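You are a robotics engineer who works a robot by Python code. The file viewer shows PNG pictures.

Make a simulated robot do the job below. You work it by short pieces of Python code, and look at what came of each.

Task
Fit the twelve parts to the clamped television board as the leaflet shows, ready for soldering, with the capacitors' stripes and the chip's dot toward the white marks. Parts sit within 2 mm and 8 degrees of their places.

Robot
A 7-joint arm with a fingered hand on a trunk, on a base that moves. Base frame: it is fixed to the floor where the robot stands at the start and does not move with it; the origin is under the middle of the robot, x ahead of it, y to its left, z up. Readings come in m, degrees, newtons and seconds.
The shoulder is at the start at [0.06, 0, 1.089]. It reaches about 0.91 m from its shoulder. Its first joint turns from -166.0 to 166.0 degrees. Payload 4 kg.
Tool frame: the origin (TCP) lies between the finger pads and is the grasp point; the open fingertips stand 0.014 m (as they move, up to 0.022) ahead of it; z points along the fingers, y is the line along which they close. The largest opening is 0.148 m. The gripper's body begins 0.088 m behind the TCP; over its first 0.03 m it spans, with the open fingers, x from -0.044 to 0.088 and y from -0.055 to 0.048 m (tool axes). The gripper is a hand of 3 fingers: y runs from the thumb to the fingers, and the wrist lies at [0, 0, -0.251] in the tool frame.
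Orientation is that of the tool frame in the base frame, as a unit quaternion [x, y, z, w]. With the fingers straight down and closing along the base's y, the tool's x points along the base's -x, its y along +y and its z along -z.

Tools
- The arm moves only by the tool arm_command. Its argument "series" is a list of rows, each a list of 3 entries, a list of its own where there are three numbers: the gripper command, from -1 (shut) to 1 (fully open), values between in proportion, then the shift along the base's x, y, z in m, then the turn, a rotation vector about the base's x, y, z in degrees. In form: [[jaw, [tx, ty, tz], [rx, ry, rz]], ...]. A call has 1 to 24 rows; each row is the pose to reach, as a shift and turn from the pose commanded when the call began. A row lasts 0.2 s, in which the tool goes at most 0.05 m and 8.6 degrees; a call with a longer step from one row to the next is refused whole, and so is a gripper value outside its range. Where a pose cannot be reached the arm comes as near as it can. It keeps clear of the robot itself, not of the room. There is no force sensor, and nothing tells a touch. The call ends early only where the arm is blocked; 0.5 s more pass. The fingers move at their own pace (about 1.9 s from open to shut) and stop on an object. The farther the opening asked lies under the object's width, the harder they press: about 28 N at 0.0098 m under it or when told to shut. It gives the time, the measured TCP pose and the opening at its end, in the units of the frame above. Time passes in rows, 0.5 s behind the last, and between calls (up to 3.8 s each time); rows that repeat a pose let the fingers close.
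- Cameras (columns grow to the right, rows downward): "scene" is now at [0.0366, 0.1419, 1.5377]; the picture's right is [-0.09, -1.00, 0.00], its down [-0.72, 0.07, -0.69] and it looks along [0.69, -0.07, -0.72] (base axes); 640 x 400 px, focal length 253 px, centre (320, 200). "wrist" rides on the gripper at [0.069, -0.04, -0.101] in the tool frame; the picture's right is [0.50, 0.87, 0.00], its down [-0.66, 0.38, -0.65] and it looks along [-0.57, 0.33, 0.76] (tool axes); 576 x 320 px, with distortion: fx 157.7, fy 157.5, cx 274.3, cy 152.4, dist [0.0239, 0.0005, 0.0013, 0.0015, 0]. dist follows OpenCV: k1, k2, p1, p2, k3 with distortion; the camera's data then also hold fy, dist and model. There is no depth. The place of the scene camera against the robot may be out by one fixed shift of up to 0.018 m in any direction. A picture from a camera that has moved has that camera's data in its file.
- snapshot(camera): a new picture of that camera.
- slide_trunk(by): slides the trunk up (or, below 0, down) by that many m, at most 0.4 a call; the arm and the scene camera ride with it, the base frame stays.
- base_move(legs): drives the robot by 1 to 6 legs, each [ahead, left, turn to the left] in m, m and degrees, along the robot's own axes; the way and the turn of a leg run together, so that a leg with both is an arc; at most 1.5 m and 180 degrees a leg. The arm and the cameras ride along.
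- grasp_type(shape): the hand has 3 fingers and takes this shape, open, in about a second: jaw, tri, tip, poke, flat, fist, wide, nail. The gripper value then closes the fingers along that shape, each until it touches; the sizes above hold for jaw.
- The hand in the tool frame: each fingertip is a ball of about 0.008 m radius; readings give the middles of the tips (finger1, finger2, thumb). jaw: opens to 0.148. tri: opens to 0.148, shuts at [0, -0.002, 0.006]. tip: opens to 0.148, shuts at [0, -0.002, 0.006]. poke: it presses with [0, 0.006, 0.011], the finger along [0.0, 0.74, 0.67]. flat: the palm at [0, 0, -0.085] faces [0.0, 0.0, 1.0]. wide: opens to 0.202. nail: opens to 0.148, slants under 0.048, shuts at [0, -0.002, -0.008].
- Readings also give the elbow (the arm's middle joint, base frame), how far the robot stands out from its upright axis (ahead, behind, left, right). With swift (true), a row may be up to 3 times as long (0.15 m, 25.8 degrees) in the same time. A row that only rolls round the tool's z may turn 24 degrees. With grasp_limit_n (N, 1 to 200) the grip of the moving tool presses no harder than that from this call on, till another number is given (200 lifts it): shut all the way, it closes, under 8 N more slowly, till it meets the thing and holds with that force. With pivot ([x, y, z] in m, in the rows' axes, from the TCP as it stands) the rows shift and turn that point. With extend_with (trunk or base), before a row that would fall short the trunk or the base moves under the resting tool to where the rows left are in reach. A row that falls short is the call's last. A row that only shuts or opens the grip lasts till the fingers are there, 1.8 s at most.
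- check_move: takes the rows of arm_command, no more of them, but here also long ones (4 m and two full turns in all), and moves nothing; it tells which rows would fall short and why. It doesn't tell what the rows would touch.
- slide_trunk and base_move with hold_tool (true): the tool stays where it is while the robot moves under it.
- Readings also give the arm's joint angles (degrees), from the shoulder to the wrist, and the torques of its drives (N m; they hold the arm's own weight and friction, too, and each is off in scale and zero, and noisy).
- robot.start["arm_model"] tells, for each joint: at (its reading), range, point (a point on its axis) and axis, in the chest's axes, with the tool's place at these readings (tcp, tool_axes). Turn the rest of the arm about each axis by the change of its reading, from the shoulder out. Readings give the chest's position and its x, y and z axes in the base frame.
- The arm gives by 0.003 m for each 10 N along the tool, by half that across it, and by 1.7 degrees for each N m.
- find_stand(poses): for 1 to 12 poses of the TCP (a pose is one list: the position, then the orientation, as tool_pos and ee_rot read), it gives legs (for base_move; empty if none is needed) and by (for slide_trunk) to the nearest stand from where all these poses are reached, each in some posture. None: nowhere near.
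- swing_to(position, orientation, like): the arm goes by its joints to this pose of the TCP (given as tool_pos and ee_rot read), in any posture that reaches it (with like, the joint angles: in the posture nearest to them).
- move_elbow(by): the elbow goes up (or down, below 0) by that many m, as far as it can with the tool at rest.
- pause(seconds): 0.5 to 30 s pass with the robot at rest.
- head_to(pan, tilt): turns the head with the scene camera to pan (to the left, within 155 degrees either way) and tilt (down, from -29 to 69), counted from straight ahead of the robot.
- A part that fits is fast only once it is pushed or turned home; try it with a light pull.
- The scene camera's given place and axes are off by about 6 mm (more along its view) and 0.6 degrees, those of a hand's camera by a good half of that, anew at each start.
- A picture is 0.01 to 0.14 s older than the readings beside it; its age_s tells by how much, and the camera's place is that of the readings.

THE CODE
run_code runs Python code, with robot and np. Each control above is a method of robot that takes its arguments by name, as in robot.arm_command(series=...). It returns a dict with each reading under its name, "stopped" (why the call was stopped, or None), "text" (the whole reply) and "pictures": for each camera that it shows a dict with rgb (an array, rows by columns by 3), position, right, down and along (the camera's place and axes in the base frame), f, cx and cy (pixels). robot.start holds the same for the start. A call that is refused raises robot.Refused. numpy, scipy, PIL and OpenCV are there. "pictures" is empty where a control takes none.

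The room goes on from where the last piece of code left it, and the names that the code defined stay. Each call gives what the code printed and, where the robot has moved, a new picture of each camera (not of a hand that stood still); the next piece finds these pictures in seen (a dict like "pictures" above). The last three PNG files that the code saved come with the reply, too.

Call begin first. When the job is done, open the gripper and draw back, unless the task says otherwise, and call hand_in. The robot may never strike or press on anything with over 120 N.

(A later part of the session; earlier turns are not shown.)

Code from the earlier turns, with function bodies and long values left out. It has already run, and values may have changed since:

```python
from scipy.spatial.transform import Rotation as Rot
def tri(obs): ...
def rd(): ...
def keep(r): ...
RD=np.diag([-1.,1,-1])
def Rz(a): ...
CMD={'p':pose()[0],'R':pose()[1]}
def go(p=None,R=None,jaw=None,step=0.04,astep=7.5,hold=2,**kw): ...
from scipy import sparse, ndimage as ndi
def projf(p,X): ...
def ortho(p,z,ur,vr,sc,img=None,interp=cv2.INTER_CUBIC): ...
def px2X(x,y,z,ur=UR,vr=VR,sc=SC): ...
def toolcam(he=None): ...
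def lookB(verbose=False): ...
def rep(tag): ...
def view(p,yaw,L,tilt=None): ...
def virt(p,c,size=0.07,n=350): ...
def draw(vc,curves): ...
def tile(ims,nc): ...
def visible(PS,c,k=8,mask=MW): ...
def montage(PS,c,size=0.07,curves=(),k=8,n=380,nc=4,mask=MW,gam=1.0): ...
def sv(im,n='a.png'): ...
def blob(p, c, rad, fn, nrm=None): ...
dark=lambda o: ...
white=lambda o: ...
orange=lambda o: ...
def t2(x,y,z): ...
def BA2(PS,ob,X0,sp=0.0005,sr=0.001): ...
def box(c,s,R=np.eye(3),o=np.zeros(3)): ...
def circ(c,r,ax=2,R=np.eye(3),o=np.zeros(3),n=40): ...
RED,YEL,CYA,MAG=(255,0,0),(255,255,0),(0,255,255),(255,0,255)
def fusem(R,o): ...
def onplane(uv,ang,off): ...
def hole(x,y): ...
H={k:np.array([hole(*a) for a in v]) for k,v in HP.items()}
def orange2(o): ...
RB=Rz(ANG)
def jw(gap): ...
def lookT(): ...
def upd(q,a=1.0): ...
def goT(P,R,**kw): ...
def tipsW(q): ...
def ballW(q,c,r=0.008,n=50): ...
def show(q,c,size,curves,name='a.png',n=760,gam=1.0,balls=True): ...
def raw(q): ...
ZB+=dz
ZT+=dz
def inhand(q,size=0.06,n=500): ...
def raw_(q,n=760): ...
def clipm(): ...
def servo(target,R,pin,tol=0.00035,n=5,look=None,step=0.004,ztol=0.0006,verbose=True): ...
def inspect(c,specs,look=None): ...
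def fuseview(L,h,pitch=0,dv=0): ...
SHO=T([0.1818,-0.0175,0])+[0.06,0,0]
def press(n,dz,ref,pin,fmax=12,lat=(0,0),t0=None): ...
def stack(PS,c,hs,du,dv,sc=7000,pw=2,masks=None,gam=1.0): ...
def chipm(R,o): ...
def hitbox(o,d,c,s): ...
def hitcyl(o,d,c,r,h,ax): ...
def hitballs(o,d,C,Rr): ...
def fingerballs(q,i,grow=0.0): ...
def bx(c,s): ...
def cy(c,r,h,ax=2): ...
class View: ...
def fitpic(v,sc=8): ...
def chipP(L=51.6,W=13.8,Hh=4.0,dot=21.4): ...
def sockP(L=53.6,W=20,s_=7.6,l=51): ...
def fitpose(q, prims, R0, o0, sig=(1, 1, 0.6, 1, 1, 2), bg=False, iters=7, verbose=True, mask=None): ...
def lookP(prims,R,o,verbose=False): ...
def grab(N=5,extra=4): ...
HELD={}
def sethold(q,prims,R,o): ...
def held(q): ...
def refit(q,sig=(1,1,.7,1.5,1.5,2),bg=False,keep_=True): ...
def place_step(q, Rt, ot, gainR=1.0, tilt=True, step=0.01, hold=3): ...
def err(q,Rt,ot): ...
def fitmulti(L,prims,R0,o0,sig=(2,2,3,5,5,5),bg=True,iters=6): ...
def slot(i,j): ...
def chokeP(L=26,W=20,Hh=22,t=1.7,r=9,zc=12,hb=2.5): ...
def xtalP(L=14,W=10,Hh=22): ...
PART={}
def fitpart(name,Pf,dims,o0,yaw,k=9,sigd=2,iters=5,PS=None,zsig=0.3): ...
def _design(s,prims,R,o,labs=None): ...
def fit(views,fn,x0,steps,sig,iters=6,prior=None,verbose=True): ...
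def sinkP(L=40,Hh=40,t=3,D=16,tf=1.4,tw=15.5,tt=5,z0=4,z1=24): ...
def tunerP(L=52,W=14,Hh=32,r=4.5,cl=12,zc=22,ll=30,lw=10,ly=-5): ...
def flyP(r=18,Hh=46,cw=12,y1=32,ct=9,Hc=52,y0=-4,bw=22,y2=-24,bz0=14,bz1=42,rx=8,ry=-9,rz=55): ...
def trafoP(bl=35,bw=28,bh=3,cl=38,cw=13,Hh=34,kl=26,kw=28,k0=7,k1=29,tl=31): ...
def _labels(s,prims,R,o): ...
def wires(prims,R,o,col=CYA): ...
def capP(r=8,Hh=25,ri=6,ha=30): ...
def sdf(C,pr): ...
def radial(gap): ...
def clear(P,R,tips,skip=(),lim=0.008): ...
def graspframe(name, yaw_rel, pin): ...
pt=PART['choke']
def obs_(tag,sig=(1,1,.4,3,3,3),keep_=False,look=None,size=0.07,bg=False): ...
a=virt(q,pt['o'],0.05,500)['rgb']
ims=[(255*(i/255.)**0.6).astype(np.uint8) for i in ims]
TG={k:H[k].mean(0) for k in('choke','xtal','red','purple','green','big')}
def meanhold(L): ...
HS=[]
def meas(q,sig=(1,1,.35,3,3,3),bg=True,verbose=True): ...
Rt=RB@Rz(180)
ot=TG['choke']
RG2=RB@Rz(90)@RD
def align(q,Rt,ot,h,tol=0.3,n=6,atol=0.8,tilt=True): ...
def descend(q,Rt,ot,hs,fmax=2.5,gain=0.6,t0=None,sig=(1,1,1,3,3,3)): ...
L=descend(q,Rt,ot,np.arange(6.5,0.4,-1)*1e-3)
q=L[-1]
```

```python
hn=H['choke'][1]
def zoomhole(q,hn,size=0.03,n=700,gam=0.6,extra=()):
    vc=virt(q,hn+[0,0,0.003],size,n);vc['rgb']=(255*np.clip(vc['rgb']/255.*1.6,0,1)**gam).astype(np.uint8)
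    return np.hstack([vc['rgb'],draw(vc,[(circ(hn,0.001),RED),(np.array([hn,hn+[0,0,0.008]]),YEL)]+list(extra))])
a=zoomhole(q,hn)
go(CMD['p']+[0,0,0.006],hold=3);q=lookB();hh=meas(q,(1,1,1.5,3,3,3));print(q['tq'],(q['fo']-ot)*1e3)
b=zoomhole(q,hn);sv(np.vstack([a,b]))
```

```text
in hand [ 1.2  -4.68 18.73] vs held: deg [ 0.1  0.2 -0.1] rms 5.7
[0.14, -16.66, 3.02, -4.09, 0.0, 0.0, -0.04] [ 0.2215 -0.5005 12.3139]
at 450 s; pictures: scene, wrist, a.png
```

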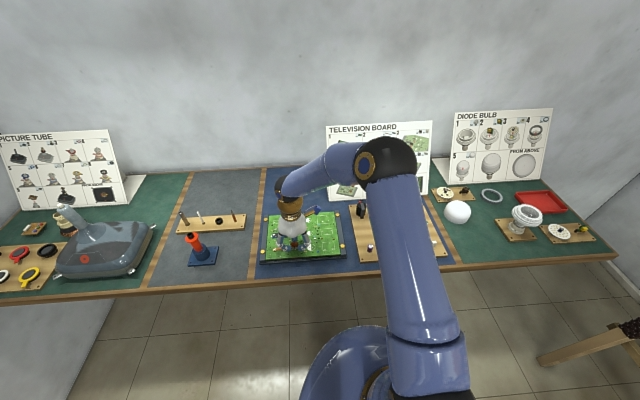

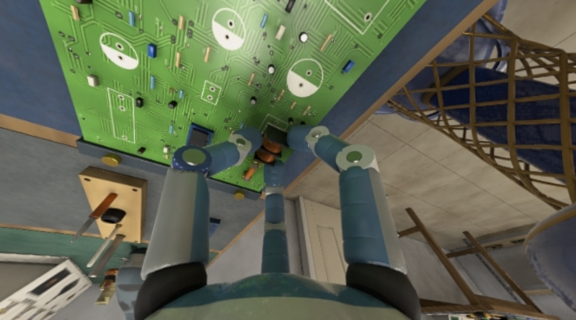

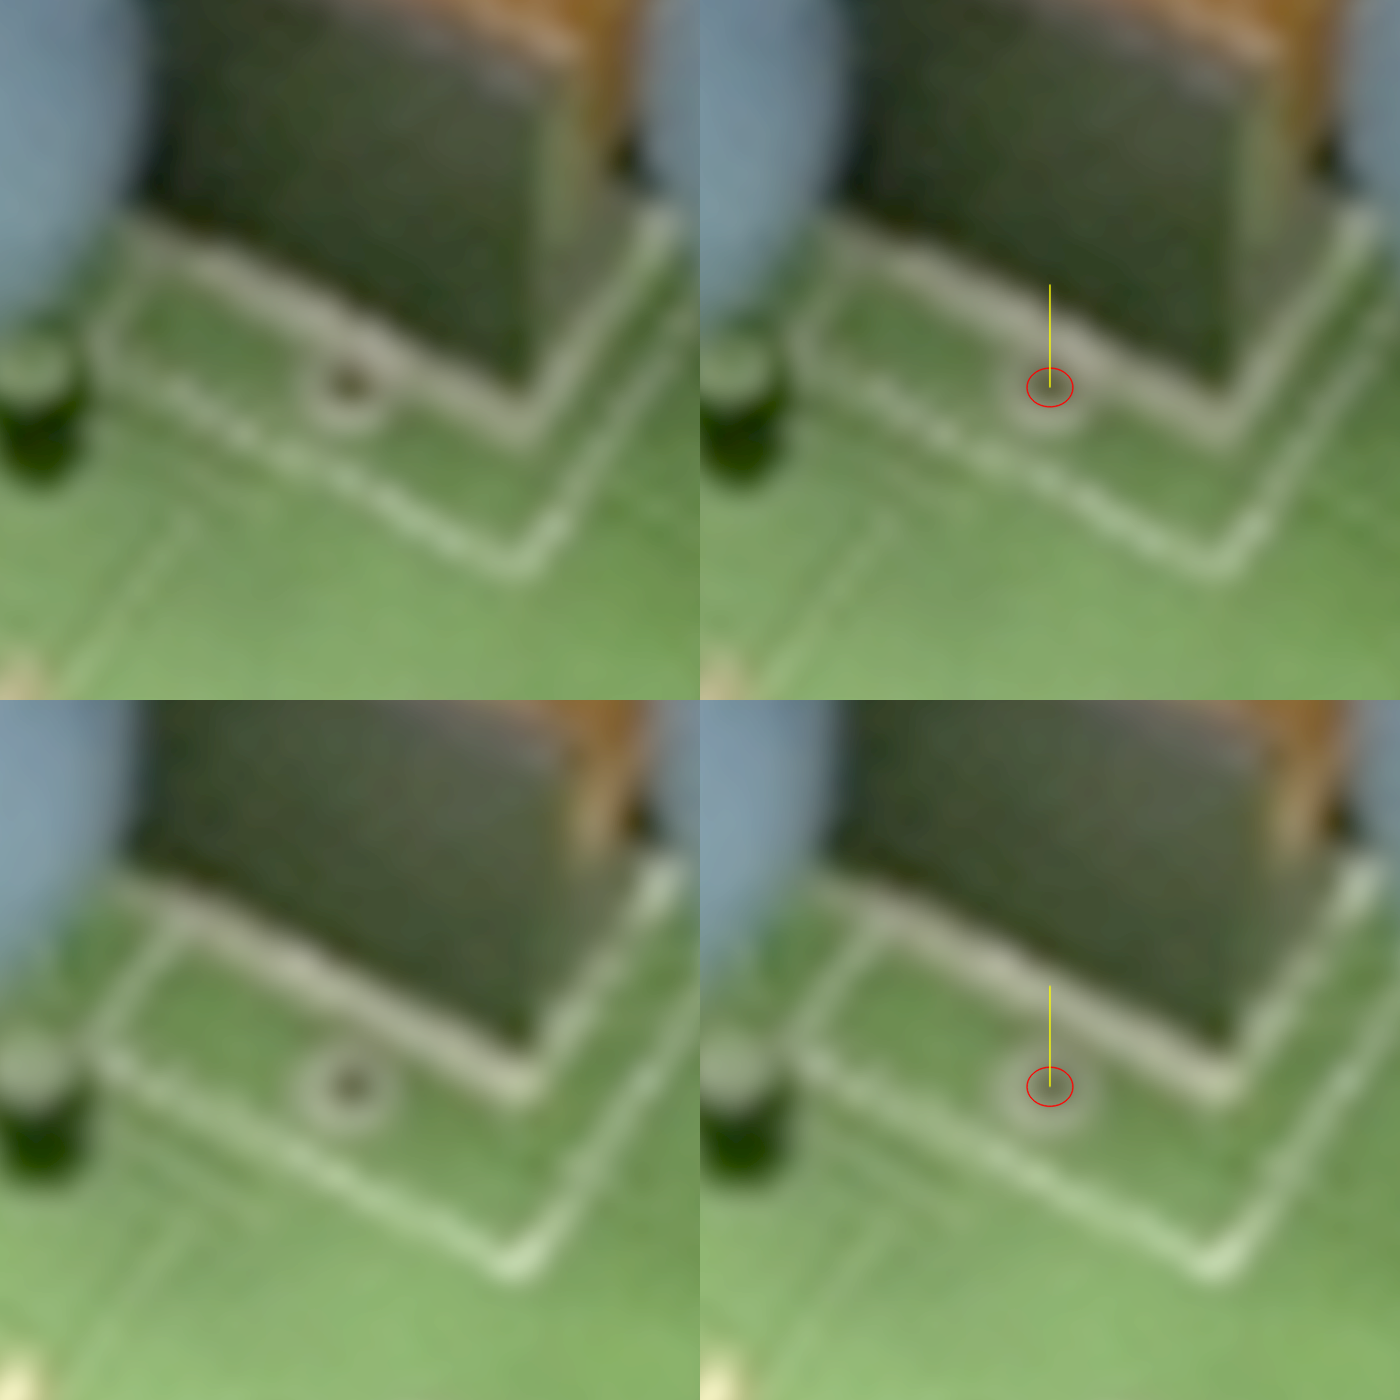

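```python
HELD['R'],HELD['o']=hh
RAY=None
def slide_depth(a):
    # move the held part's estimate along the line of sight by a (m)
    d=HELD['o']-toolcam()['position'];HELD['o']=HELD['o']+a*d/np.linalg.norm(d)
def peck(q,Rt,ot,h0,h1,off=(0,0),tol=0.25):
    o2=ot+np.r_[np.array(off)*1e-3,0]
    for k in range(6):
        place_step(q,Rt,o2+[0,0,h0],hold=3,step=0.006,gainR=0.8);q=lookB();R,o=held(q);e=(o-o2)*1e3;w=Rot.from_matrix(R@Rt.T).as_rotvec(degrees=True)
        if np.hypot(e[0],e[1])<tol and abs(w[2])<0.8: break
    h_a=meas(q,(.3,.3,2,1,1,1),verbose=False);za=q['fo'][2];pa=q['P'][2];t0=q['tq'][1]
    go(CMD['p']+[0,0,h1-(o[2]-ot[2])],hold=3,step=0.001);q=lookB();R,o=held(q);h_b=meas(q,(.3,.3,2,1,1,1),verbose=False)
    print('peck',off,'start',e.round(2),'end',((o-o2)*1e3).round(2),'hand down %.2f part down %.2f'%((pa-q['P'][2])*1e3,(za-q['fo'][2])*1e3),'part h %.2f'%((q['fo'][2]-ot[2])*1e3),'slip',((h_b[1]-h_a[1])*1e3).round(2),'dtq %.2f'%(q['tq'][1]-t0))
    return q,h_b
slide_depth(0.0016);print(HELD['o'])
q,hb=peck(q,Rt,ot,0.0085,0.0053)
```

```text
[ 0.0004 -0.0042  0.02  ]
peck (0, 0) start [0.47 0.15 8.55] end [0.51 0.77 5.72] hand down 2.84 part down 1.27 part h 7.77 slip [-0.08  0.04 -1.56] dtq 1.74
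at 457 s; pictures: scene, wrist
```

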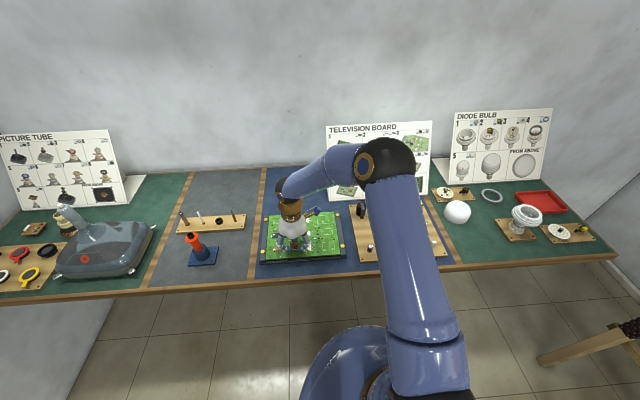

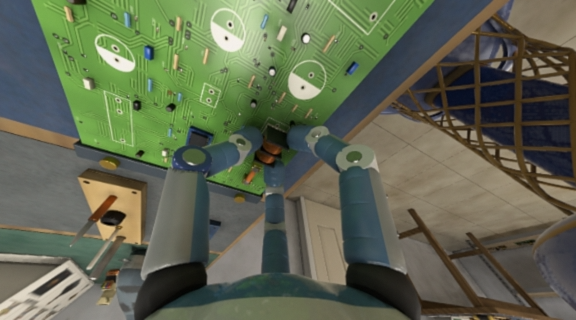

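```python
HELD['R'],HELD['o']=hb
go(CMD['p']+[0,0,0.018],step=0.006,hold=1);q=lookB()
ims=[];QW=[]
for tgt in([0.702,0.081,ZB+0.02],[0.701,0.0825,ZB+0.0205]):
    place_step(q,Rt,np.array(tgt),hold=3,step=0.02);q=lookB();QW.append(q);hh=meas(q,(1,1,1,3,3,3));R,o=q['fR'],q['fo']
    pn=o+R@[0,0.010,0];vc=virt(q,pn-[0,0,0.003],0.03,700)
    ims.append(np.hstack([vc['rgb'],draw(vc,[(np.array([pn,pn-R[:,2]*0.008]),RED)]+[(circ(pn-R[:,2]*d_,0.0005),YEL) for d_ in(0.004,0.006,0.008)]+wires(HELD['prims'][:1],R,o))]))
sv(np.vstack(ims))
```

```text
in hand [ 1.57 -4.74 17.72] vs held: deg [-0.9  0.4 -0.7] rms 6.1
   in hand [ 1.57 -4.84 17.78] vs held: deg [-0.   0.6 -0.5] rms 6.1
at 460 s; pictures: scene, wrist, a.png
```

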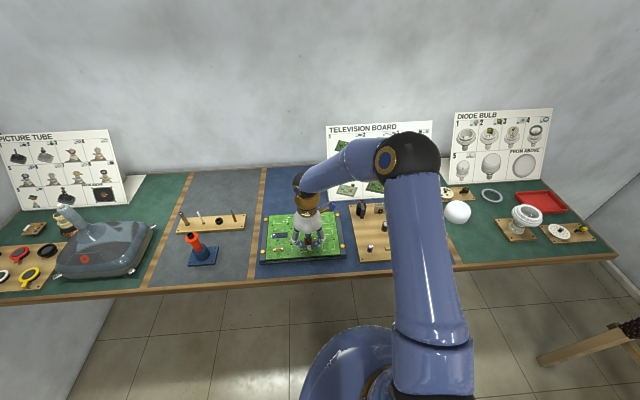

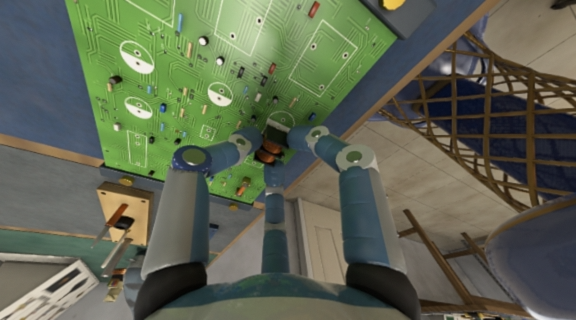

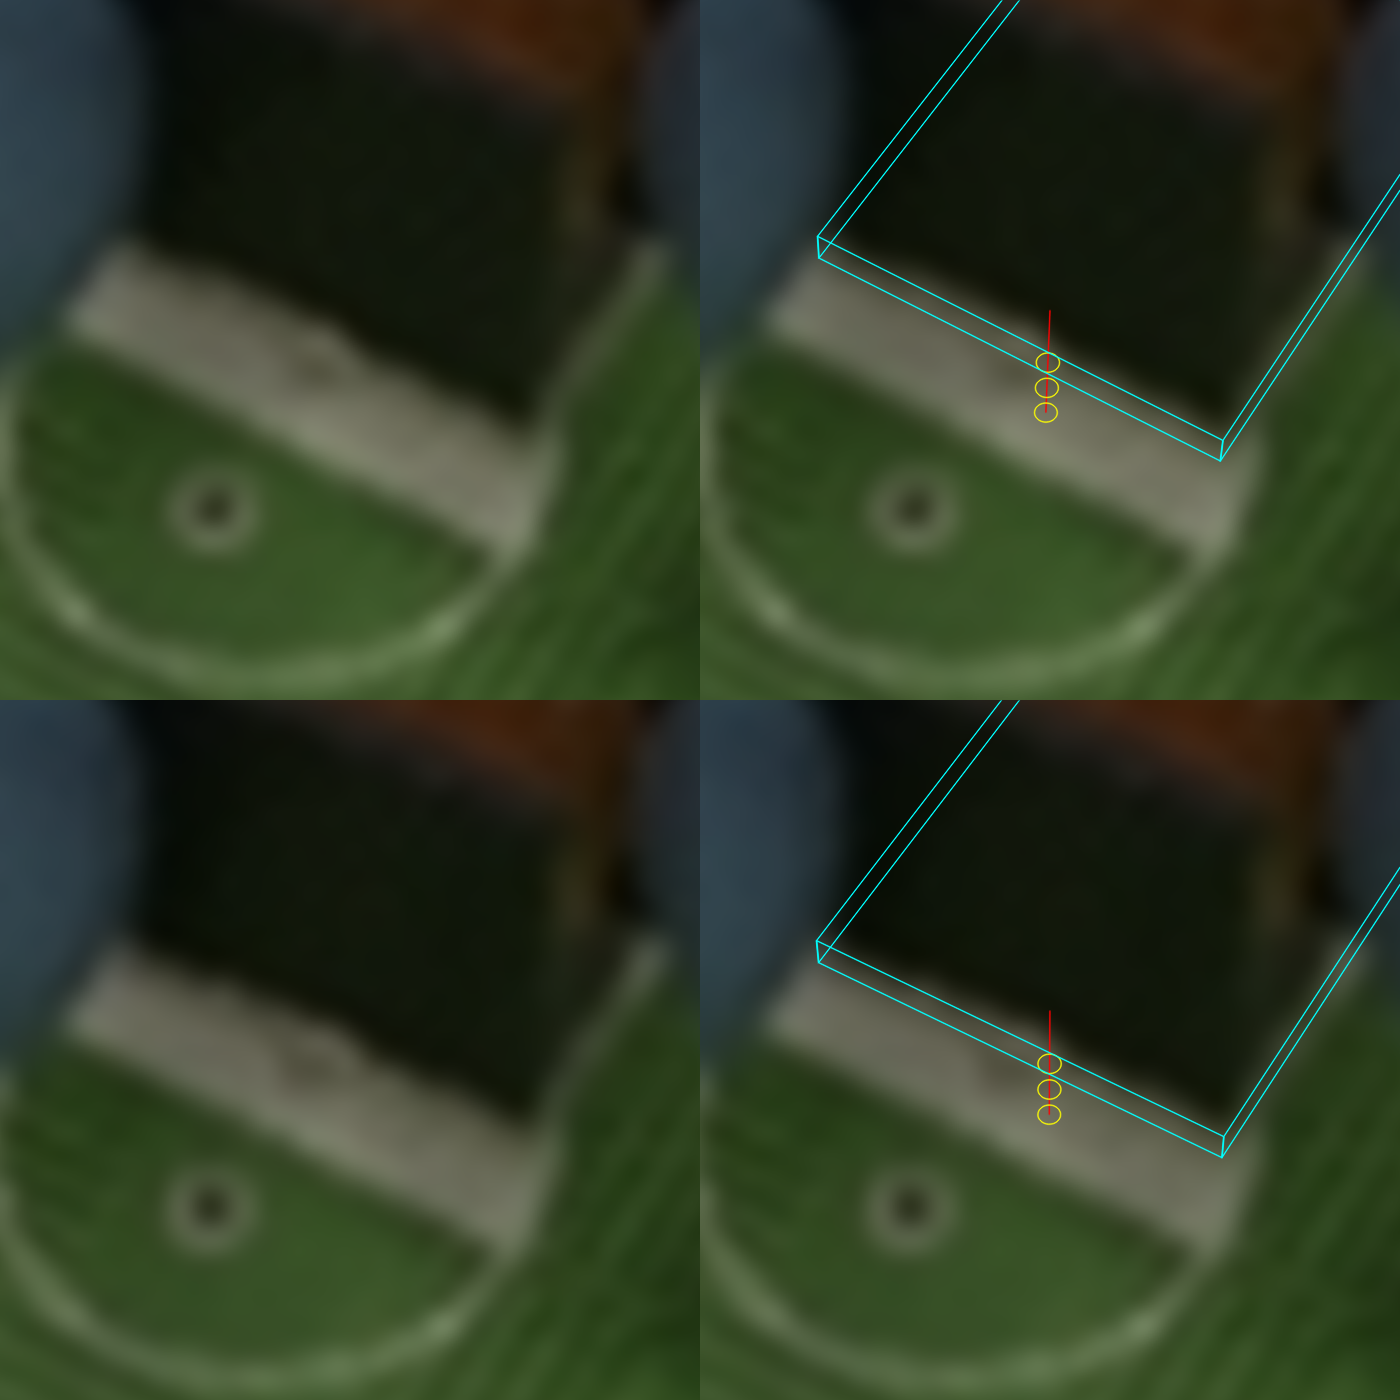

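```python
HELD['R'],HELD['o']=hh
ob_=np.array([0.696,0.017,ZB])
place_step(q,Rt,ob_+[0,0,0.02],hold=2,step=0.02);q=lookB(True)
place_step(q,Rt,ob_+[0,0,0.0105],hold=3,step=0.005);q=lookB();ref=None
for k in range(9):
    h_=meas(q,(.3,.3,2,1,1,1),verbose=False);ref=h_ if ref is None else ref
    print('hand',((held(q)[1]-ob_)*1e3).round(2),'pic',((q['fo']-ob_)*1e3).round(2),'slip',((h_[1]-ref[1])*1e3).round(2),'tq',q['tq'][1],q['n'])
    if ref[1][2]-h_[1][2]>0.0006: break
    go(CMD['p']+[0,0,-0.0008],hold=2);q=lookB()
go(CMD['p']+[0,0,0.012],hold=2,step=0.004);q=lookB();hh=meas(q,(.5,.5,1.5,2,2,2))
```

```text
loc n 57 / 60 med 0.11 shift mm [ 0.15 -1.19 -0.44] deg [ 0.1   0.03 -0.05]
hand [ 2.08 -0.19 10.59] pic [ 1.96 -0.3  10.57] slip [0. 0. 0.] tq -15.47 55
hand [ 1.98 -1.13 10.15] pic [ 1.85 -1.18 10.12] slip [-0.07  0.01  0.  ] tq -15.76 56
hand [ 2.2  -0.12  8.84] pic [ 2.03 -0.15  8.78] slip [-0.08  0.05  0.04] tq -16.02 58
hand [ 2.27 -0.03  8.67] pic [ 2.02 -0.07  8.64] slip [-0.07  0.13  0.01] tq -15.69 58
hand [2.33 0.05 8.04] pic [ 2.14 -0.03  8.58] slip [-0.06  0.08 -0.56] tq -15.07 53
hand [3.13 0.04 7.7 ] pic [ 2.89 -0.14  8.57] slip [ 0.02  0.14 -0.9 ] tq -14.57 55
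   in hand [ 2.06 -4.62 17.32] vs held: deg [-0.9  1.1 -0.1] rms 5.2
at 468 s; pictures: scene, wrist
```

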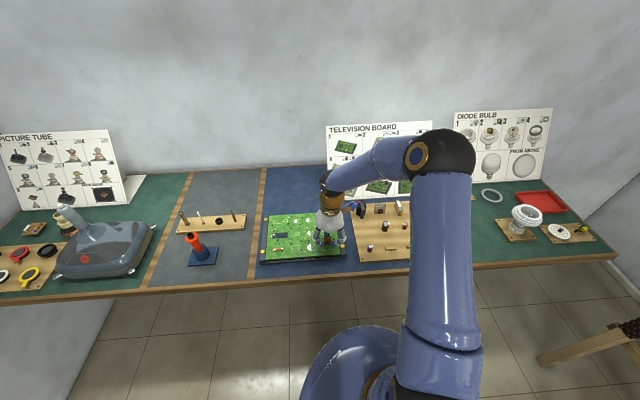

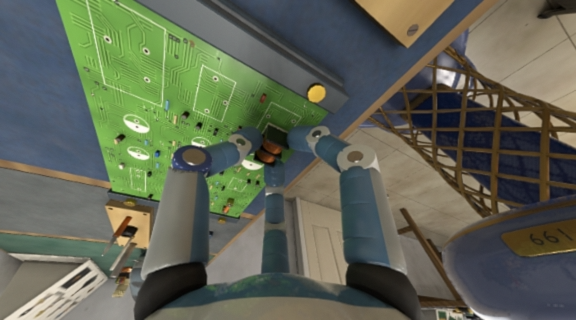

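```python
HELD['R'],HELD['o']=hh
print('stall height in this estimate ~',8.6+(hh[1][0]*1e3-1.57)*0.76/0.57)
a=(hh[1][0]-0.0001)/0.57;slide_depth(a);print(HELD['o'],'implied pin length',8.6+(hh[1][0]*1e3-1.57)*0.76/0.57-a*760)
def imgshift(q,sig=(0.001,0.001,2,0.001,0.001,0.001)):
    # vertical slip of the part in the hand, all else fixed
    R,o=held(q);fn=lambda x,i:(HELD['prims'],R,o+x[:3]*1e-3);v=View(q,HELD['prims'],R,o,bg=True)
    d=o-q['position'];d/=np.linalg.norm(d);b=np.cross(d,[0,0,1]);b/=np.linalg.norm(b)
    fn=lambda x,i:(HELD['prims'],R,o+(np.array([0,0,x[0]])+b*x[1])*1e-3)
    x,sd=fit([v],fn,[0,0],[.25,.25],[3,3],5,verbose=False);return x
def sink_in(q,Rt,ot,h0,h1,dz=0.0006,off=(0,0),smax=0.7,tol=0.3):
    o2=ot+np.r_[np.array(off)*1e-3,0]
    place_step(q,Rt,o2+[0,0,h0+0.003],hold=2,step=0.015);q=lookB()
    place_step(q,Rt,o2+[0,0,h0+0.0015],hold=3,step=0.005);q=lookB();s0=imgshift(q);t0=q['tq'][1]
    for k in range(40):
        R,o=held(q);e=o-o2;lat=np.hypot(e[0],e[1])*1e3
        down=dz if (lat<tol or e[2]>h0+0.0006 or e[2]<h0-0.0025) else 0
        if e[2]<h0-0.0025: g=0.3
        else: g=0.7 if lat>0.15 else 0
        go(CMD['p']+[-g*e[0],-g*e[1],-down],hold=2);q=lookB();R,o=held(q);s_=imgshift(q)-s0
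        print('  at',((o-o2)*1e3).round(2),'yaw %.1f'%Rot.from_matrix(R@Rt.T).as_rotvec(degrees=True)[2],'slip',s_.round(2),'dtq %.2f'%(q['tq'][1]-t0),q['n'])
        if s_[0]>smax or (o-o2)[2]<h1: break
    return q,s_
q,s_=sink_in(q,Rt,ot,0.0073,0.002)
```

```text
stall height in this estimate ~ 9.248584376399126
[ 0.0003 -0.0037  0.0201] implied pin length 6.639999999999999
  at [-0.15  0.14  9.01] yaw 0.1 slip [-0.19 -0.52] dtq -0.16 49
  at [-0.17 -0.82  7.74] yaw 0.1 slip [-0.19 -0.91] dtq -0.10 50
  at [0.04 0.32 7.4 ] yaw 0.1 slip [-0.15 -0.59] dtq -0.10 46
  at [0.06 0.29 7.36] yaw 0.1 slip [-0.17 -0.4 ] dtq -0.11 48
  at [-0.27 -0.13  8.35] yaw 0.1 slip [-0.16 -0.38] dtq 0.32 49
  at [-0.14  0.15  7.65] yaw 0.1 slip [ 0.08 -0.4 ] dtq 0.17 49
  at [-0.06  0.25  6.39] yaw 0.1 slip [-0.03 -0.43] dtq -0.22 47
  at [0.04 0.36 5.97] yaw 0.1 slip [-0.03 -0.43] dtq -0.17 47
  at [ 0.06 -0.6   5.65] yaw 0.1 slip [-0.03 -0.5 ] dtq -0.19 50
  at [0.22 0.47 6.35] yaw 0.1 slip [-0.01 -0.46] dtq -0.22 45
  at [ 0.25 -0.43  5.97] yaw 0.1 slip [-0.04 -0.53] dtq 0.09 50
  at [-0.63 -0.2   6.55] yaw 0.1 slip [-0.02 -0.53] dtq 0.14 49
  at [-0.6  -0.15  6.31] yaw 0.1 slip [-0.02 -0.51] dtq -0.14 49
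  at [-0.61 -0.15  6.29] yaw 0.1 slip [-0.03 -0.51] dtq -0.05 48
  at [0.55 0.9  6.95] yaw 0.1 slip [-0.04 -0.52] dtq -0.35 49
  at [ 0.5  -1.09  6.61] yaw 0.1 slip [-0.04 -0.56] dtq -0.18 50
  at [ 0.47 -1.04  6.65] yaw 0.1 slip [-0.04 -0.56] dtq -0.10 50
  at [0.71 0.69 7.15] yaw 0.1 slip [-0.37 -0.28] dtq -0.26 51
  at [-0.18 -0.23  6.89] yaw 0.1 slip [-0.39 -0.28] dtq 0.07 49
  at [-0.12 -0.11  5.58] yaw 0.1 slip [-0.39 -0.3 ] dtq -0.20 46
  at [-0.02 -0.02  5.23] yaw 0.1 slip [-0.4  -0.29] dtq -0.18 48
  at [ 0.   -0.04  5.22] yaw 0.1 slip [-0.4  -0.29] dtq -0.06 50
  at [0.06 0.09 3.89] yaw 0.1 slip [-0.41 -0.28] dtq -0.31 47
  at [-0.55  0.21  3.65] yaw 0.1 slip [-0.41 -0.18] dtq -0.10 47
  at [-0.86  0.35  3.28] yaw 0.1 slip [ 0.07 -0.53] dtq 0.21 49
  at [-0.67 -0.42  2.6 ] yaw 0.1 slip [ 0.17 -0.55] dtq -0.14 49
  at [-0.65 -0.34  2.53] yaw 0.1 slip [ 0.01 -0.58] dtq 0.09 49
  at [-0.07 -0.38  2.16] yaw 0.1 slip [ 0.24 -0.48] dtq 0.80 50
  at [-0.46  0.04  1.61] yaw 0.1 slip [0.06 0.06] dtq 1.81 49
at 491 s; pictures: scene, wrist
```

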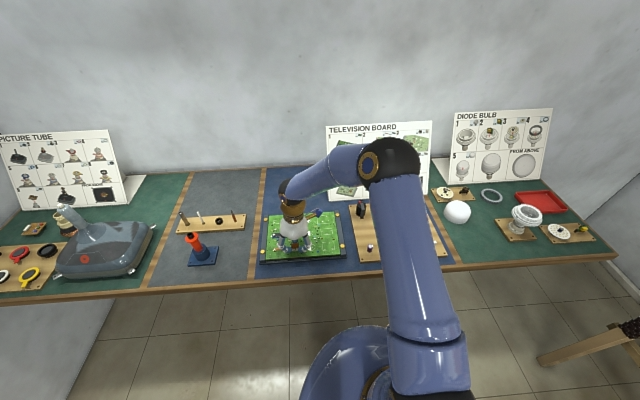

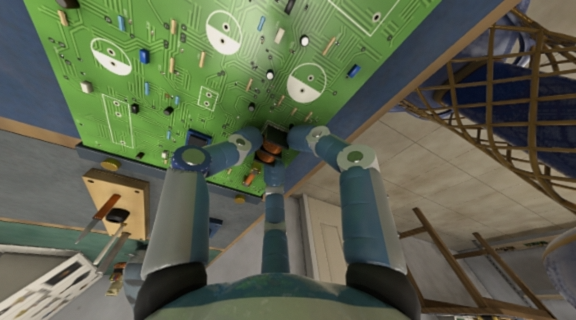

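```python
q_before=q
go(CMD['p']+[0,0,0.0008],hold=1);go(jaw=jw(0.038),hold=3);q_rel=lookB()
go(CMD['p']+[0,0,0.04],step=0.008,hold=0);go(jaw=0.5,hold=0)
def check(name,Rt,ot,yaws=(90,30,-30,-100),z=0.06,R0=None,o0=None):
    pt=PART[name];L=inspect(ot,[(0,0,ZB+z,y) for y in yaws])
    R,o=fitmulti(L,pt['prims'],Rt if R0 is None else R0,ot+[0,0,0.0005] if o0 is None else o0);pt['R'],pt['o']=R,o
    print(name,'offset mm',((o-ot)*1e3).round(2),'deg',Rot.from_matrix(R@Rt.T).as_rotvec(degrees=True).round(1),[q['n'] for q in L])
    sv(np.vstack([np.hstack([virt(q,ot+[0,0,0.012],0.07,400)['rgb'] for q in L]),np.hstack([draw(virt(q,ot+[0,0,0.012],0.07,400),wires(pt['prims'],Rt,ot)) for q in L])]));return L
L=check('choke',Rt,ot)
pt=PART['choke'];print('true in-hand at release',q_rel['R'].T@(pt['o']-q_rel['P'])*1e3,'before',q_before['R'].T@(pt['o']-q_before['P'])*1e3)
```

```text
fit [ 0.55  0.29  1.84 -0.51 -0.19 -0.04] sd [0.15 0.13 0.12 0.42 0.6  0.34] rms 6.2 it 2
choke offset mm [0.55 0.29 2.34] deg [-0.5 -0.2 -0. ] [54, 64, 70, 72]
true in-hand at release [ 0.9461 -4.0041 19.1797] before [-0.0194 -4.671  19.4042]
at 505 s; pictures: scene, wrist, a.png
```

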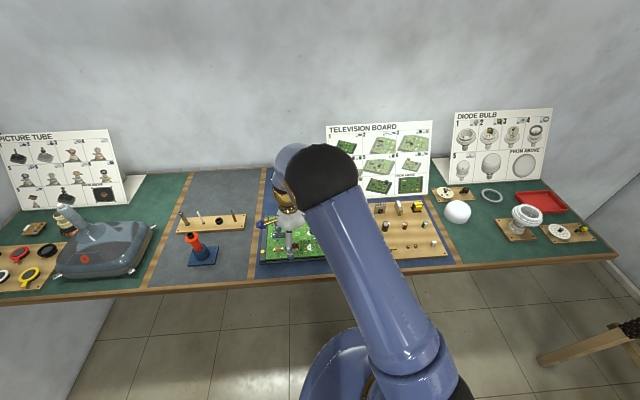

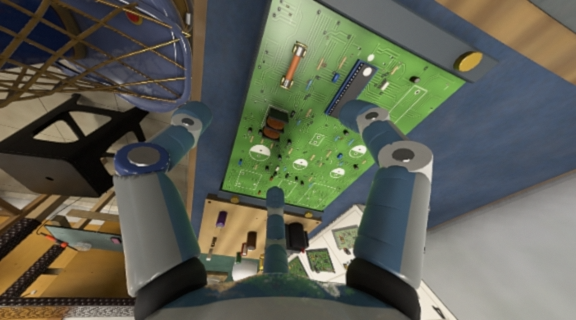

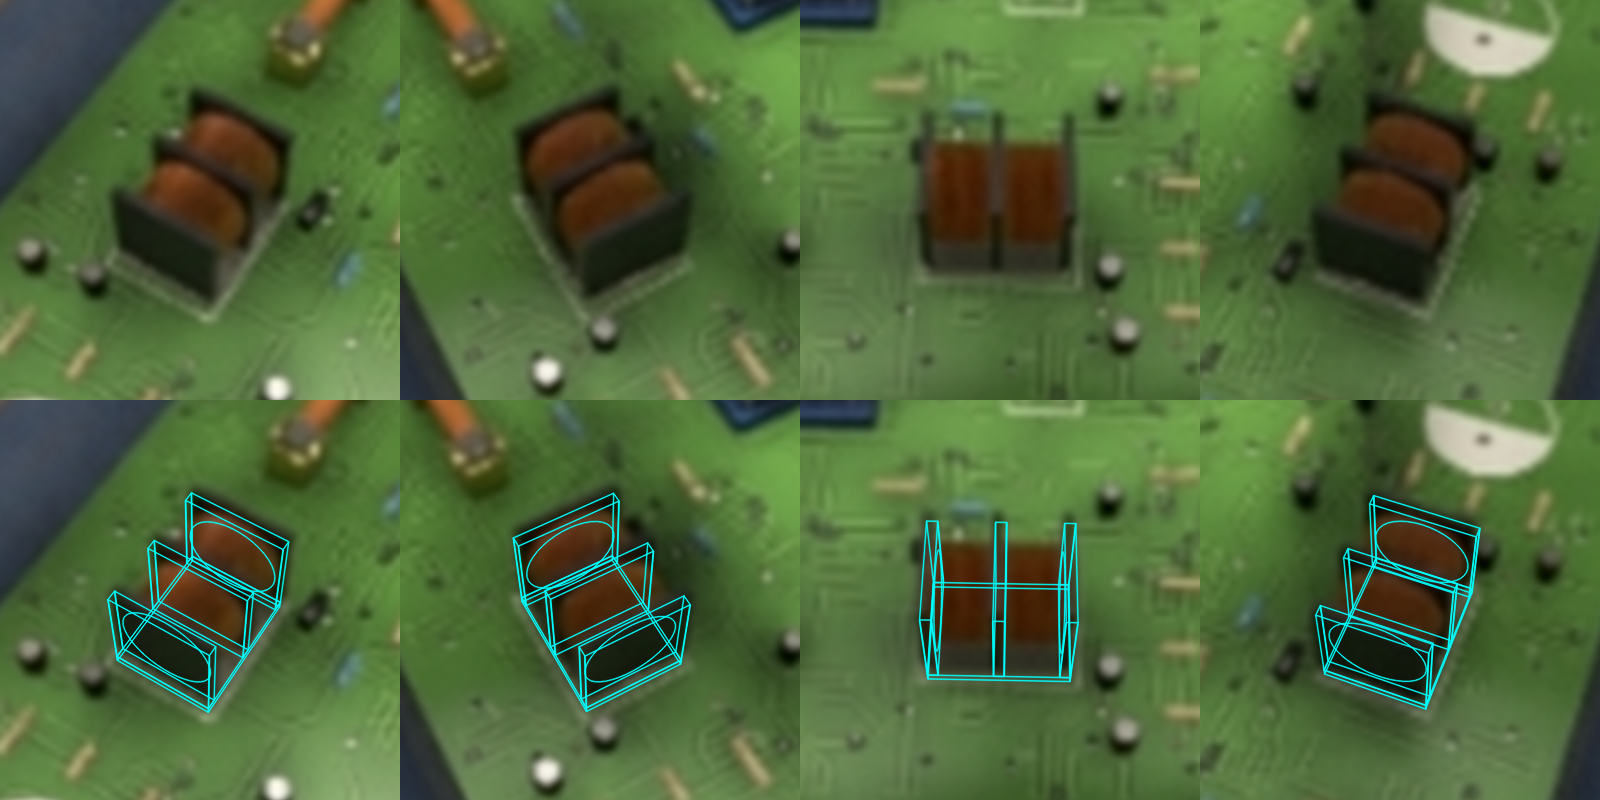

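```python
def pushhome(name,ot,top,yaw,gap=0.002,pin=(0,0),fmax=12,at=(0,0),dz=0.001):
    RP=RB@Rz(yaw)@RD;PP=np.array([pin[0],pin[1],0.0152]);tp=ot+RB@np.array([at[0],at[1],top])
    go(jaw=jw(gap),hold=0,grasp_limit_n=3)
    h0=max(PART[name]['o'][2]-ot[2],0)
    print('clear',clear(tp-RP@PP,RP,radial(gap),[name]))
    goT(tp+[0,0,h0+0.02]-RP@PP,RP,hold=2);upd(lookB())
    q=servo(tp+[0,0,h0+0.0025],RP,PP,tol=0.001,ztol=0.001,n=2);upd(q)
    L=press(16,dz,tp,PP,fmax)
    go(CMD['p']+[0,0,0.035],step=0.006,hold=0);return L
L=pushhome('choke',ot,0.0222,0,fmax=13)
go(jaw=0.5,hold=0);L=check('choke',Rt,ot,(30,-30,-100,-170))
```

```text
clear {}
  err mm [ 0.82 -0.49 -0.01] deg [ 0.06 -0.05  0.09] n 53 tq -17.08 -4.32
  pos [ 0.82 -0.52  4.88] lag [-0. -0.  1.] F~ 0.7 tips [[6.2, 2.9, 6.9], [-6.3, 3.8, 7.1], [-0.8, -7.2, 6.1]] n 52
  pos [ 0.52 -1.66  3.2 ] lag [-0.3 -1.2  0.4] F~ 0.5 tips [[6.6, 2.7, 6.7], [-6.3, 3.8, 7.1], [0.0, -7.7, 6.6]] n 56
  pos [ 0.56 -1.54  3.08] lag [-0.3 -1.1  1.2] F~ 2.9 tips [[6.6, 2.7, 6.7], [-6.3, 3.8, 7.1], [0.0, -7.7, 6.6]] n 55
  pos [ 0.37 -1.35  2.95] lag [-0.5 -0.9  2.1] F~ 5.7 tips [[6.1, 2.8, 7.1], [-6.3, 3.8, 7.1], [0.4, -8.8, 7.3]] n 57
  pos [ 0.53 -1.19  2.84] lag [-0.3 -0.7  3. ] F~ 7.8 tips [[6.2, 1.9, 6.2], [-5.7, 1.9, 7.1], [0.4, -8.8, 7.3]] n 55
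  pos [ 0.57 -1.11  2.79] lag [-0.3 -0.7  4. ] F~ 10.0 tips [[6.2, 1.9, 6.2], [-5.7, 1.9, 7.1], [0.4, -8.8, 7.3]] n 55
  pos [ 0.56 -1.05  2.74] lag [-0.3 -0.6  4.9] F~ 12.3 tips [[7.3, 2.1, 6.6], [-5.7, 1.9, 7.1], [0.4, -8.8, 7.3]] n 52
  pos [ 0.62 -0.78  2.6 ] lag [-0.2 -0.3  5.8] F~ 16.7 tips [[7.3, 2.1, 6.6], [-5.7, 1.9, 7.1], [0.4, -8.8, 7.3]] n 54
fit [ 0.08  0.26  2.03  0.83 -0.11  0.4 ] sd [0.16 0.13 0.13 0.42 0.62 0.35] rms 6.57 it 2
choke offset mm [0.08 0.26 2.53] deg [ 0.8 -0.1  0.4] [67, 64, 71, 74]
at 533 s; pictures: scene, wrist, a.png
```

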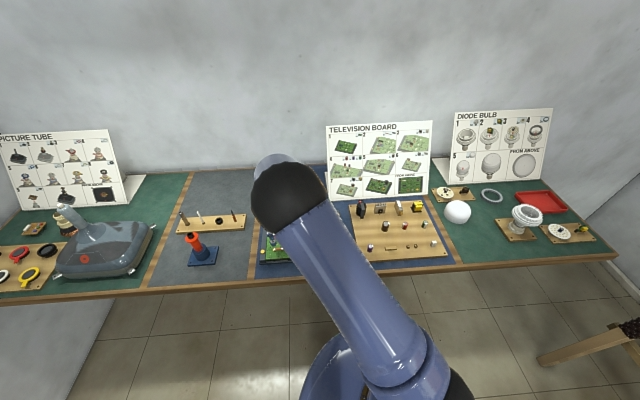

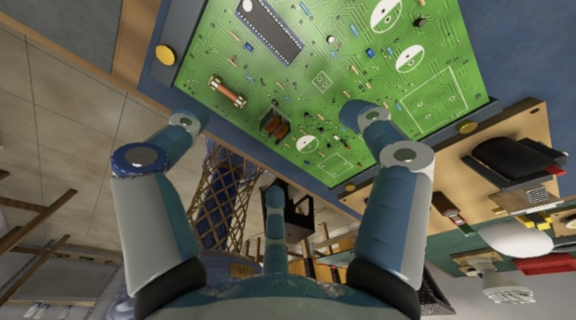

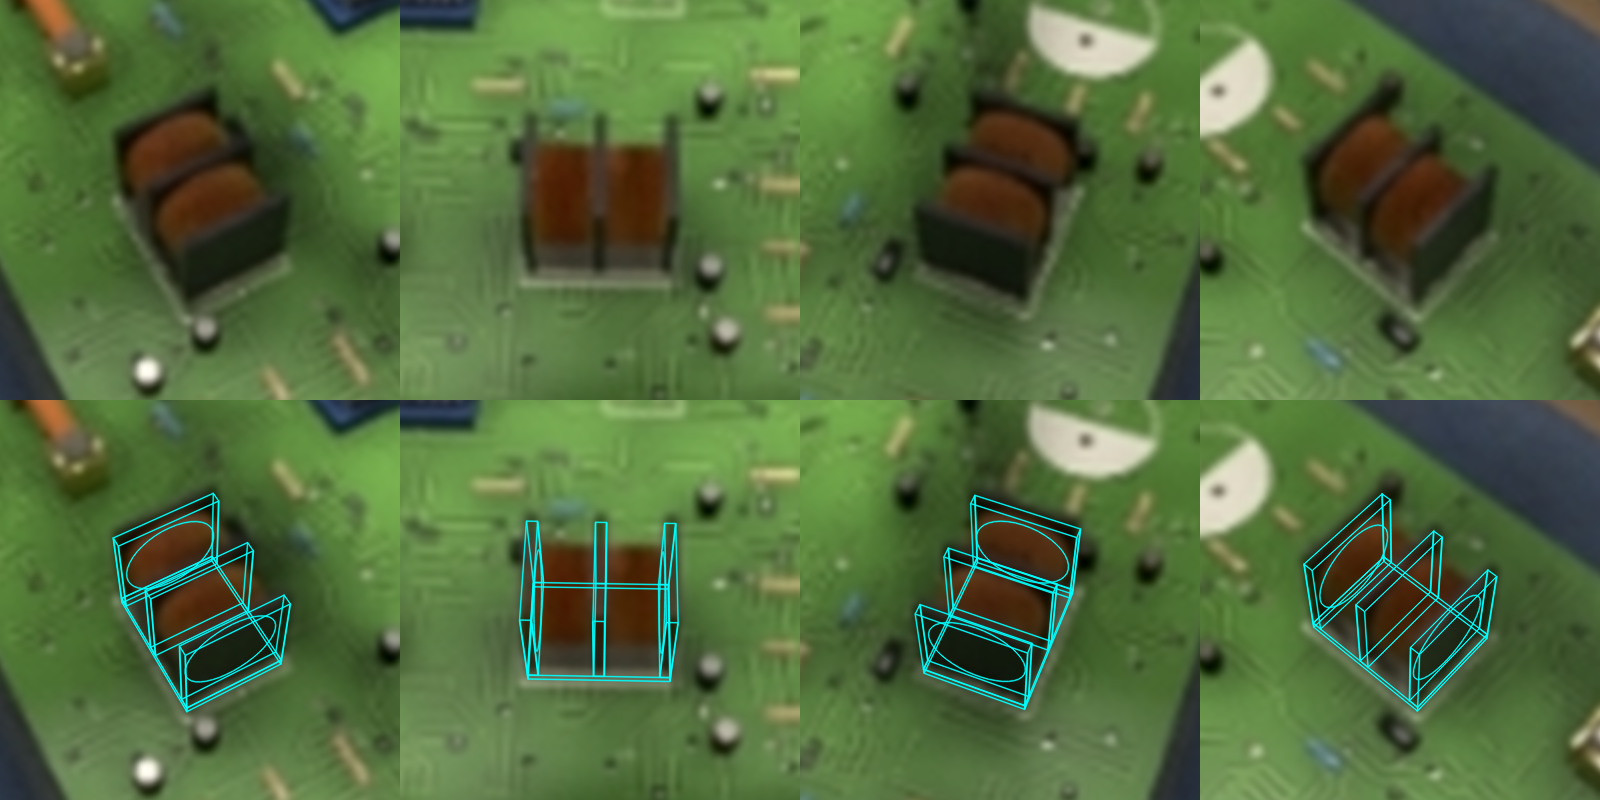

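```python
ho=PART['choke']['tray'][1];HV=[]
go(CMD['p']+[0,0,0.03],hold=0)
for P,y in[([0.76,-0.08,0.875],-100),([0.75,-0.115,0.87],-30),([0.75,-0.13,0.87],10),([0.76,-0.13,0.87],55),([0.70,-0.10,0.87],0)]:
    goT(P,Rz(y)@RD,hold=4);q=lookB(True);HV.append(q)
for s_ in(-1,1):
    c=np.array([ho[0]+s_*0.010,ho[1],ZT]);o_=[]
    for q in HV:
        ur=(c[0]-.005,c[0]+.005);vr=(c[1]-.005,c[1]+.005);im=ortho(q,c[2],ur,vr,5000).astype(float).mean(2);w=np.maximum(np.median(im)-im,0);w=w*(w>0.4*w.max())
        y_,x_=ndi.center_of_mass(w);o_.append((q,projf(q,px2X(x_,y_,c[2],ur,vr,5000))))
    print(tri(o_))
sv(tile([virt(q,ho,0.06,400)['rgb'] for q in HV],3))
```

```text
loc n 17 / 17 med 0.05 shift mm [-0.04  0.04 -0.39] deg [ 0.   -0.03  0.02]
loc n 50 / 58 med 0.17 shift mm [ 0.44  0.25 -0.25] deg [ 0.07  0.03 -0.03]
loc n 35 / 35 med 0.12 shift mm [-0.6  -0.9  -0.02] deg [0.04 0.04 0.02]
loc n 39 / 40 med 0.17 shift mm [ 0.86 -0.1  -0.47] deg [-0.06  0.04 -0.  ]
loc n 45 / 46 med 0.18 shift mm [-0.16 -0.21  0.35] deg [-0.    0.03 -0.15]
(array([ 0.747 , -0.127 ,  0.7737]), [0.1, 0.1, 0.0, 0.2, 0.1])
(array([ 0.7669, -0.1273,  0.7738]), [0.1, 0.1, 0.2, 0.1, 0.1])
at 546 s; pictures: scene, wrist, a.png
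```

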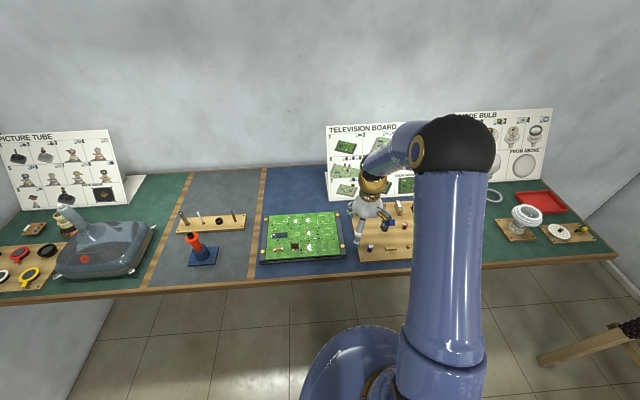

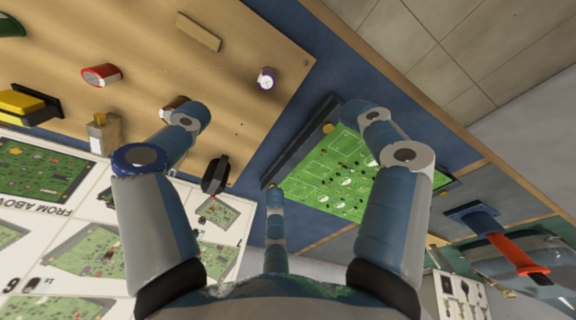

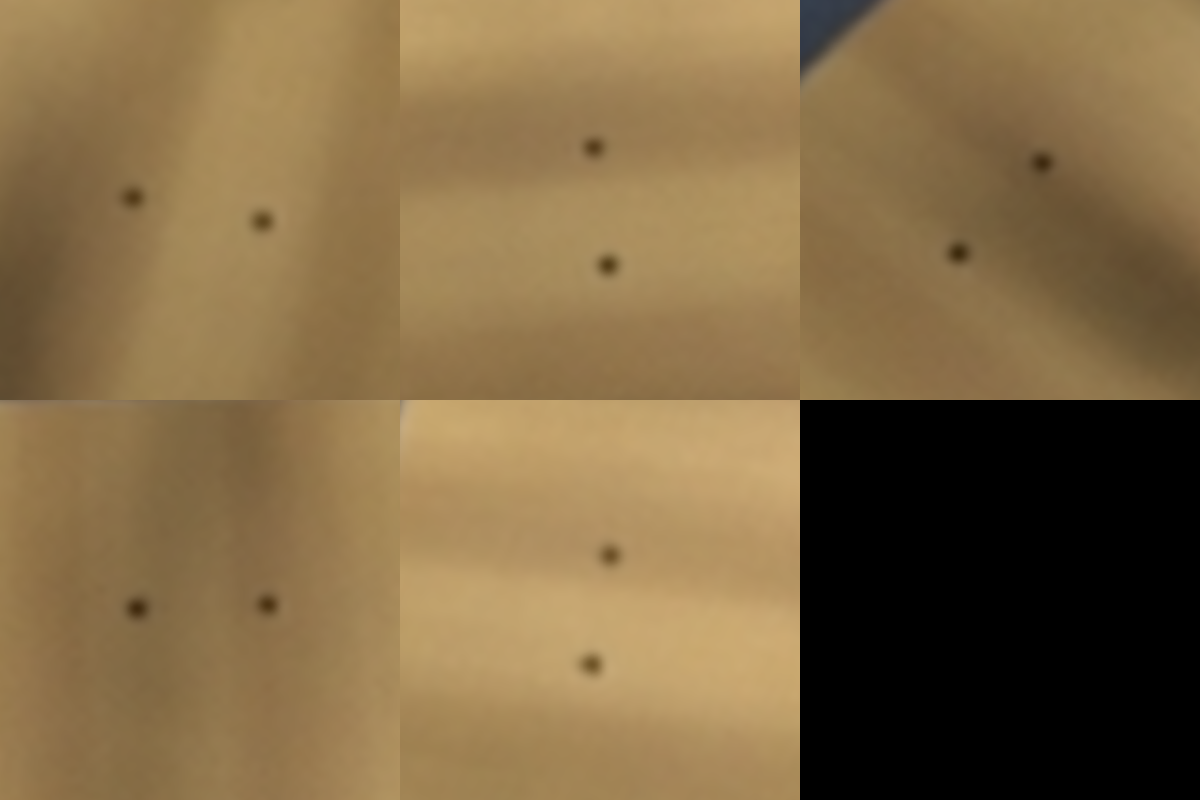

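```python
ZT=0.7741
for k,pt in PART.items():
    if 'tray' in pt: pt['seat']=pt['tray'][1][2]-ZT;print(k,round(pt['seat']*1e3,2),end='; ')
def fitray(q,prims,R0,o0,rsig=(.1,.1,.1),bg=False,zfix=True,iters=5):
    # shift in the plane z=const (depth held), optional turn
    fn=lambda x,i:(prims,Rot.from_rotvec(x[2:5],degrees=True).as_matrix()@R0,o0+np.r_[x[:2],0]*1e-3);x=np.zeros(5)
    for k in range(2):
        v=View(q,*fn(x,0),bg=bg);x,sd=fit([v],fn,x,[.25,.25,.8,.8,.8],[2,2,*rsig],iters if k==0 else 2,prior=np.zeros(5),verbose=False)
    _,R,o=fn(x,0);return R,o,v
ZO=[]
def lookP(prims,R,o):
    def f():
        q=lookT();ZO.append(q['P'][2]-CMD['p'][2]);dz=0.6*(CMD['p'][2]+np.mean(ZO[-5:])-q['P'][2])
        q['position']=q['position']+[0,0,dz];q['P']=q['P']+[0,0,dz]
        Rc,oc,v=fitray(q,prims,R,o);q['position']=q['position']-(oc-o);q['P']=q['P']-(oc-o);q['v']=v;q['fit']=(oc-o)*1e3;return q
    return f
def approach(name,rel,pin,gap,tol=0.0006):
    pt=PART[name];RG,PG=graspframe(name,rel,pin);ZO.clear()
    print('clear tray',clear(pt['o']-RG@PG,RG,radial(gap)))
    if CMD['p'][2]<0.885: go([CMD['p'][0],CMD['p'][1],0.885],hold=0,step=0.02)
    go(jaw=jw(gap),hold=0,grasp_limit_n=3)
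    P=pt['o']-RG@PG
    w=Rot.from_matrix(RG@CMD['R'].T).as_rotvec(degrees=True)
    goT([P[0],P[1],0.885],RG,hold=3);q=lookT();upd(q,0.6);ZO.append(q['P'][2]-CMD['p'][2])
    lk=lookP(pt['prims'],pt['R'],pt['o'])
    goT(P+[0,0,0.03],RG,hold=3,step=0.02);q=lookT();upd(q,0.5);ZO.append(q['P'][2]-CMD['p'][2])
    goT(P+[0,0,0.010],RG,hold=3,step=0.01);q=lk();upd(q,0.7);print(q['fit'])
    q=servo(pt['o'],RG,PG,tol=tol,ztol=0.0012,n=4,look=lk);print(q['fit'],np.round(np.array(ZO)*1e3,1))
    sethold(q,pt['prims'],pt['R'],pt['o']);HELD['name']=name;print('in hand',HELD['o']*1e3)
    return q
def obs_(tag,look=None,size=0.07,bg=False,rsig=(2,2,3)):
    q=(look or lookT)();R,o=held(q);R2,o2,v=fitray(q,HELD['prims'],R,o,rsig,bg);q['v']=v;q['h']=(q['R'].T@R2,q['R'].T@(o2-q['P']))
    print(tag,'t',rd()['t'],'gap',rd()['finger_gap'],(np.array(q['tips'])*1e3).round(1).tolist(),'| in hand',(q['h'][1]*1e3).round(2),'turn',Rot.from_matrix(q['h'][0]@HELD['R'].T).as_rotvec(degrees=True).round(1),'rms %.1f'%v.rms)
    ims.append((255*(virt(q,o+[0,0,.012],size,500)['rgb']/255.)**0.75).astype(np.uint8));return q
PART['xtal']['R']=RB.copy()
q=approach('xtal',-90,[0,-2.3,6+16.5],0.028)
ims=[];obs_('open')
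go(jaw=jw(0.0175),hold=3,grasp_limit_n=2);obs_('near')
go(jaw=jw(0.0105),hold=4);obs_('grip')
go(CMD['p']+[0,0,0.002],hold=3);obs_('lift')
keep(robot.pause(seconds=5));obs_('wait');keep(robot.pause(seconds=5));q=obs_('wait')
sv(tile(ims,3))
```

```text
choke 2.44; xtal 1.16; red 1.49; purple 1.54; green 1.64; big 2.52; sink 1.8; tuner 2.1; trafo 1.49; fly 1.74; clear tray {('xtal', 0): np.float64(6.4), ('xtal', 1): np.float64(6.4), ('xtal', 2): np.float64(6.6)}
[-0.9947  0.3765  0.    ]
  err mm [ 1.4   0.34 -0.27] deg [ 0.23  0.22 -0.14] n None tq -18.2 -4.17
  err mm [0.33 0.33 0.04] deg [-0.26  0.22  0.32] n None tq -17.35 -4.31
[-1.7908  0.668   0.    ] [1.  0.9 0.9 0.4 0.7]
in hand [-0.3292 -2.6308 22.541 ]
open t 557.0 gap 0.0277 [[19.0, 9.9, 6.0], [-18.8, 11.0, 5.9], [-0.2, -22.0, 5.2]] | in hand [-0.03 -2.55 22.54] turn [-0.3  0.7  0.1] rms 5.2
near t 558.2 gap 0.0163 [[14.4, 7.8, 5.9], [-14.7, 8.1, 6.1], [0.0, -16.2, 5.6]] | in hand [-0.12 -2.57 22.54] turn [-0.2  0.7  0.2] rms 5.4
grip t 559.8 gap 0.0138 [[11.6, 7.2, 5.5], [-12.3, 6.8, 5.5], [-0.2, -13.7, 5.8]] | in hand [ 0.18 -2.68 22.54] turn [0.  0.3 1.1] rms 4.9
lift t 560.7 gap 0.0138 [[11.6, 7.2, 5.5], [-12.3, 6.8, 5.5], [-0.2, -13.7, 5.8]] | in hand [ 0.08 -2.84 22.54] turn [0.3 0.1 1.3] rms 4.8
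wait t 565.7 gap 0.0138 [[11.6, 7.2, 5.5], [-12.3, 6.8, 5.5], [-0.2, -13.7, 5.8]] | in hand [ 0.13 -2.77 22.54] turn [0.3 0.2 0.7] rms 5.0
wait t 570.7 gap 0.0138 [[11.6, 7.2, 5.5], [-12.3, 6.8, 5.5], [-0.2, -13.7, 5.8]] | in hand [ 0.13 -2.7  22.54] turn [0.  0.2 0.7] rms 5.1
at 571 s; pictures: scene, wrist, a.png
```

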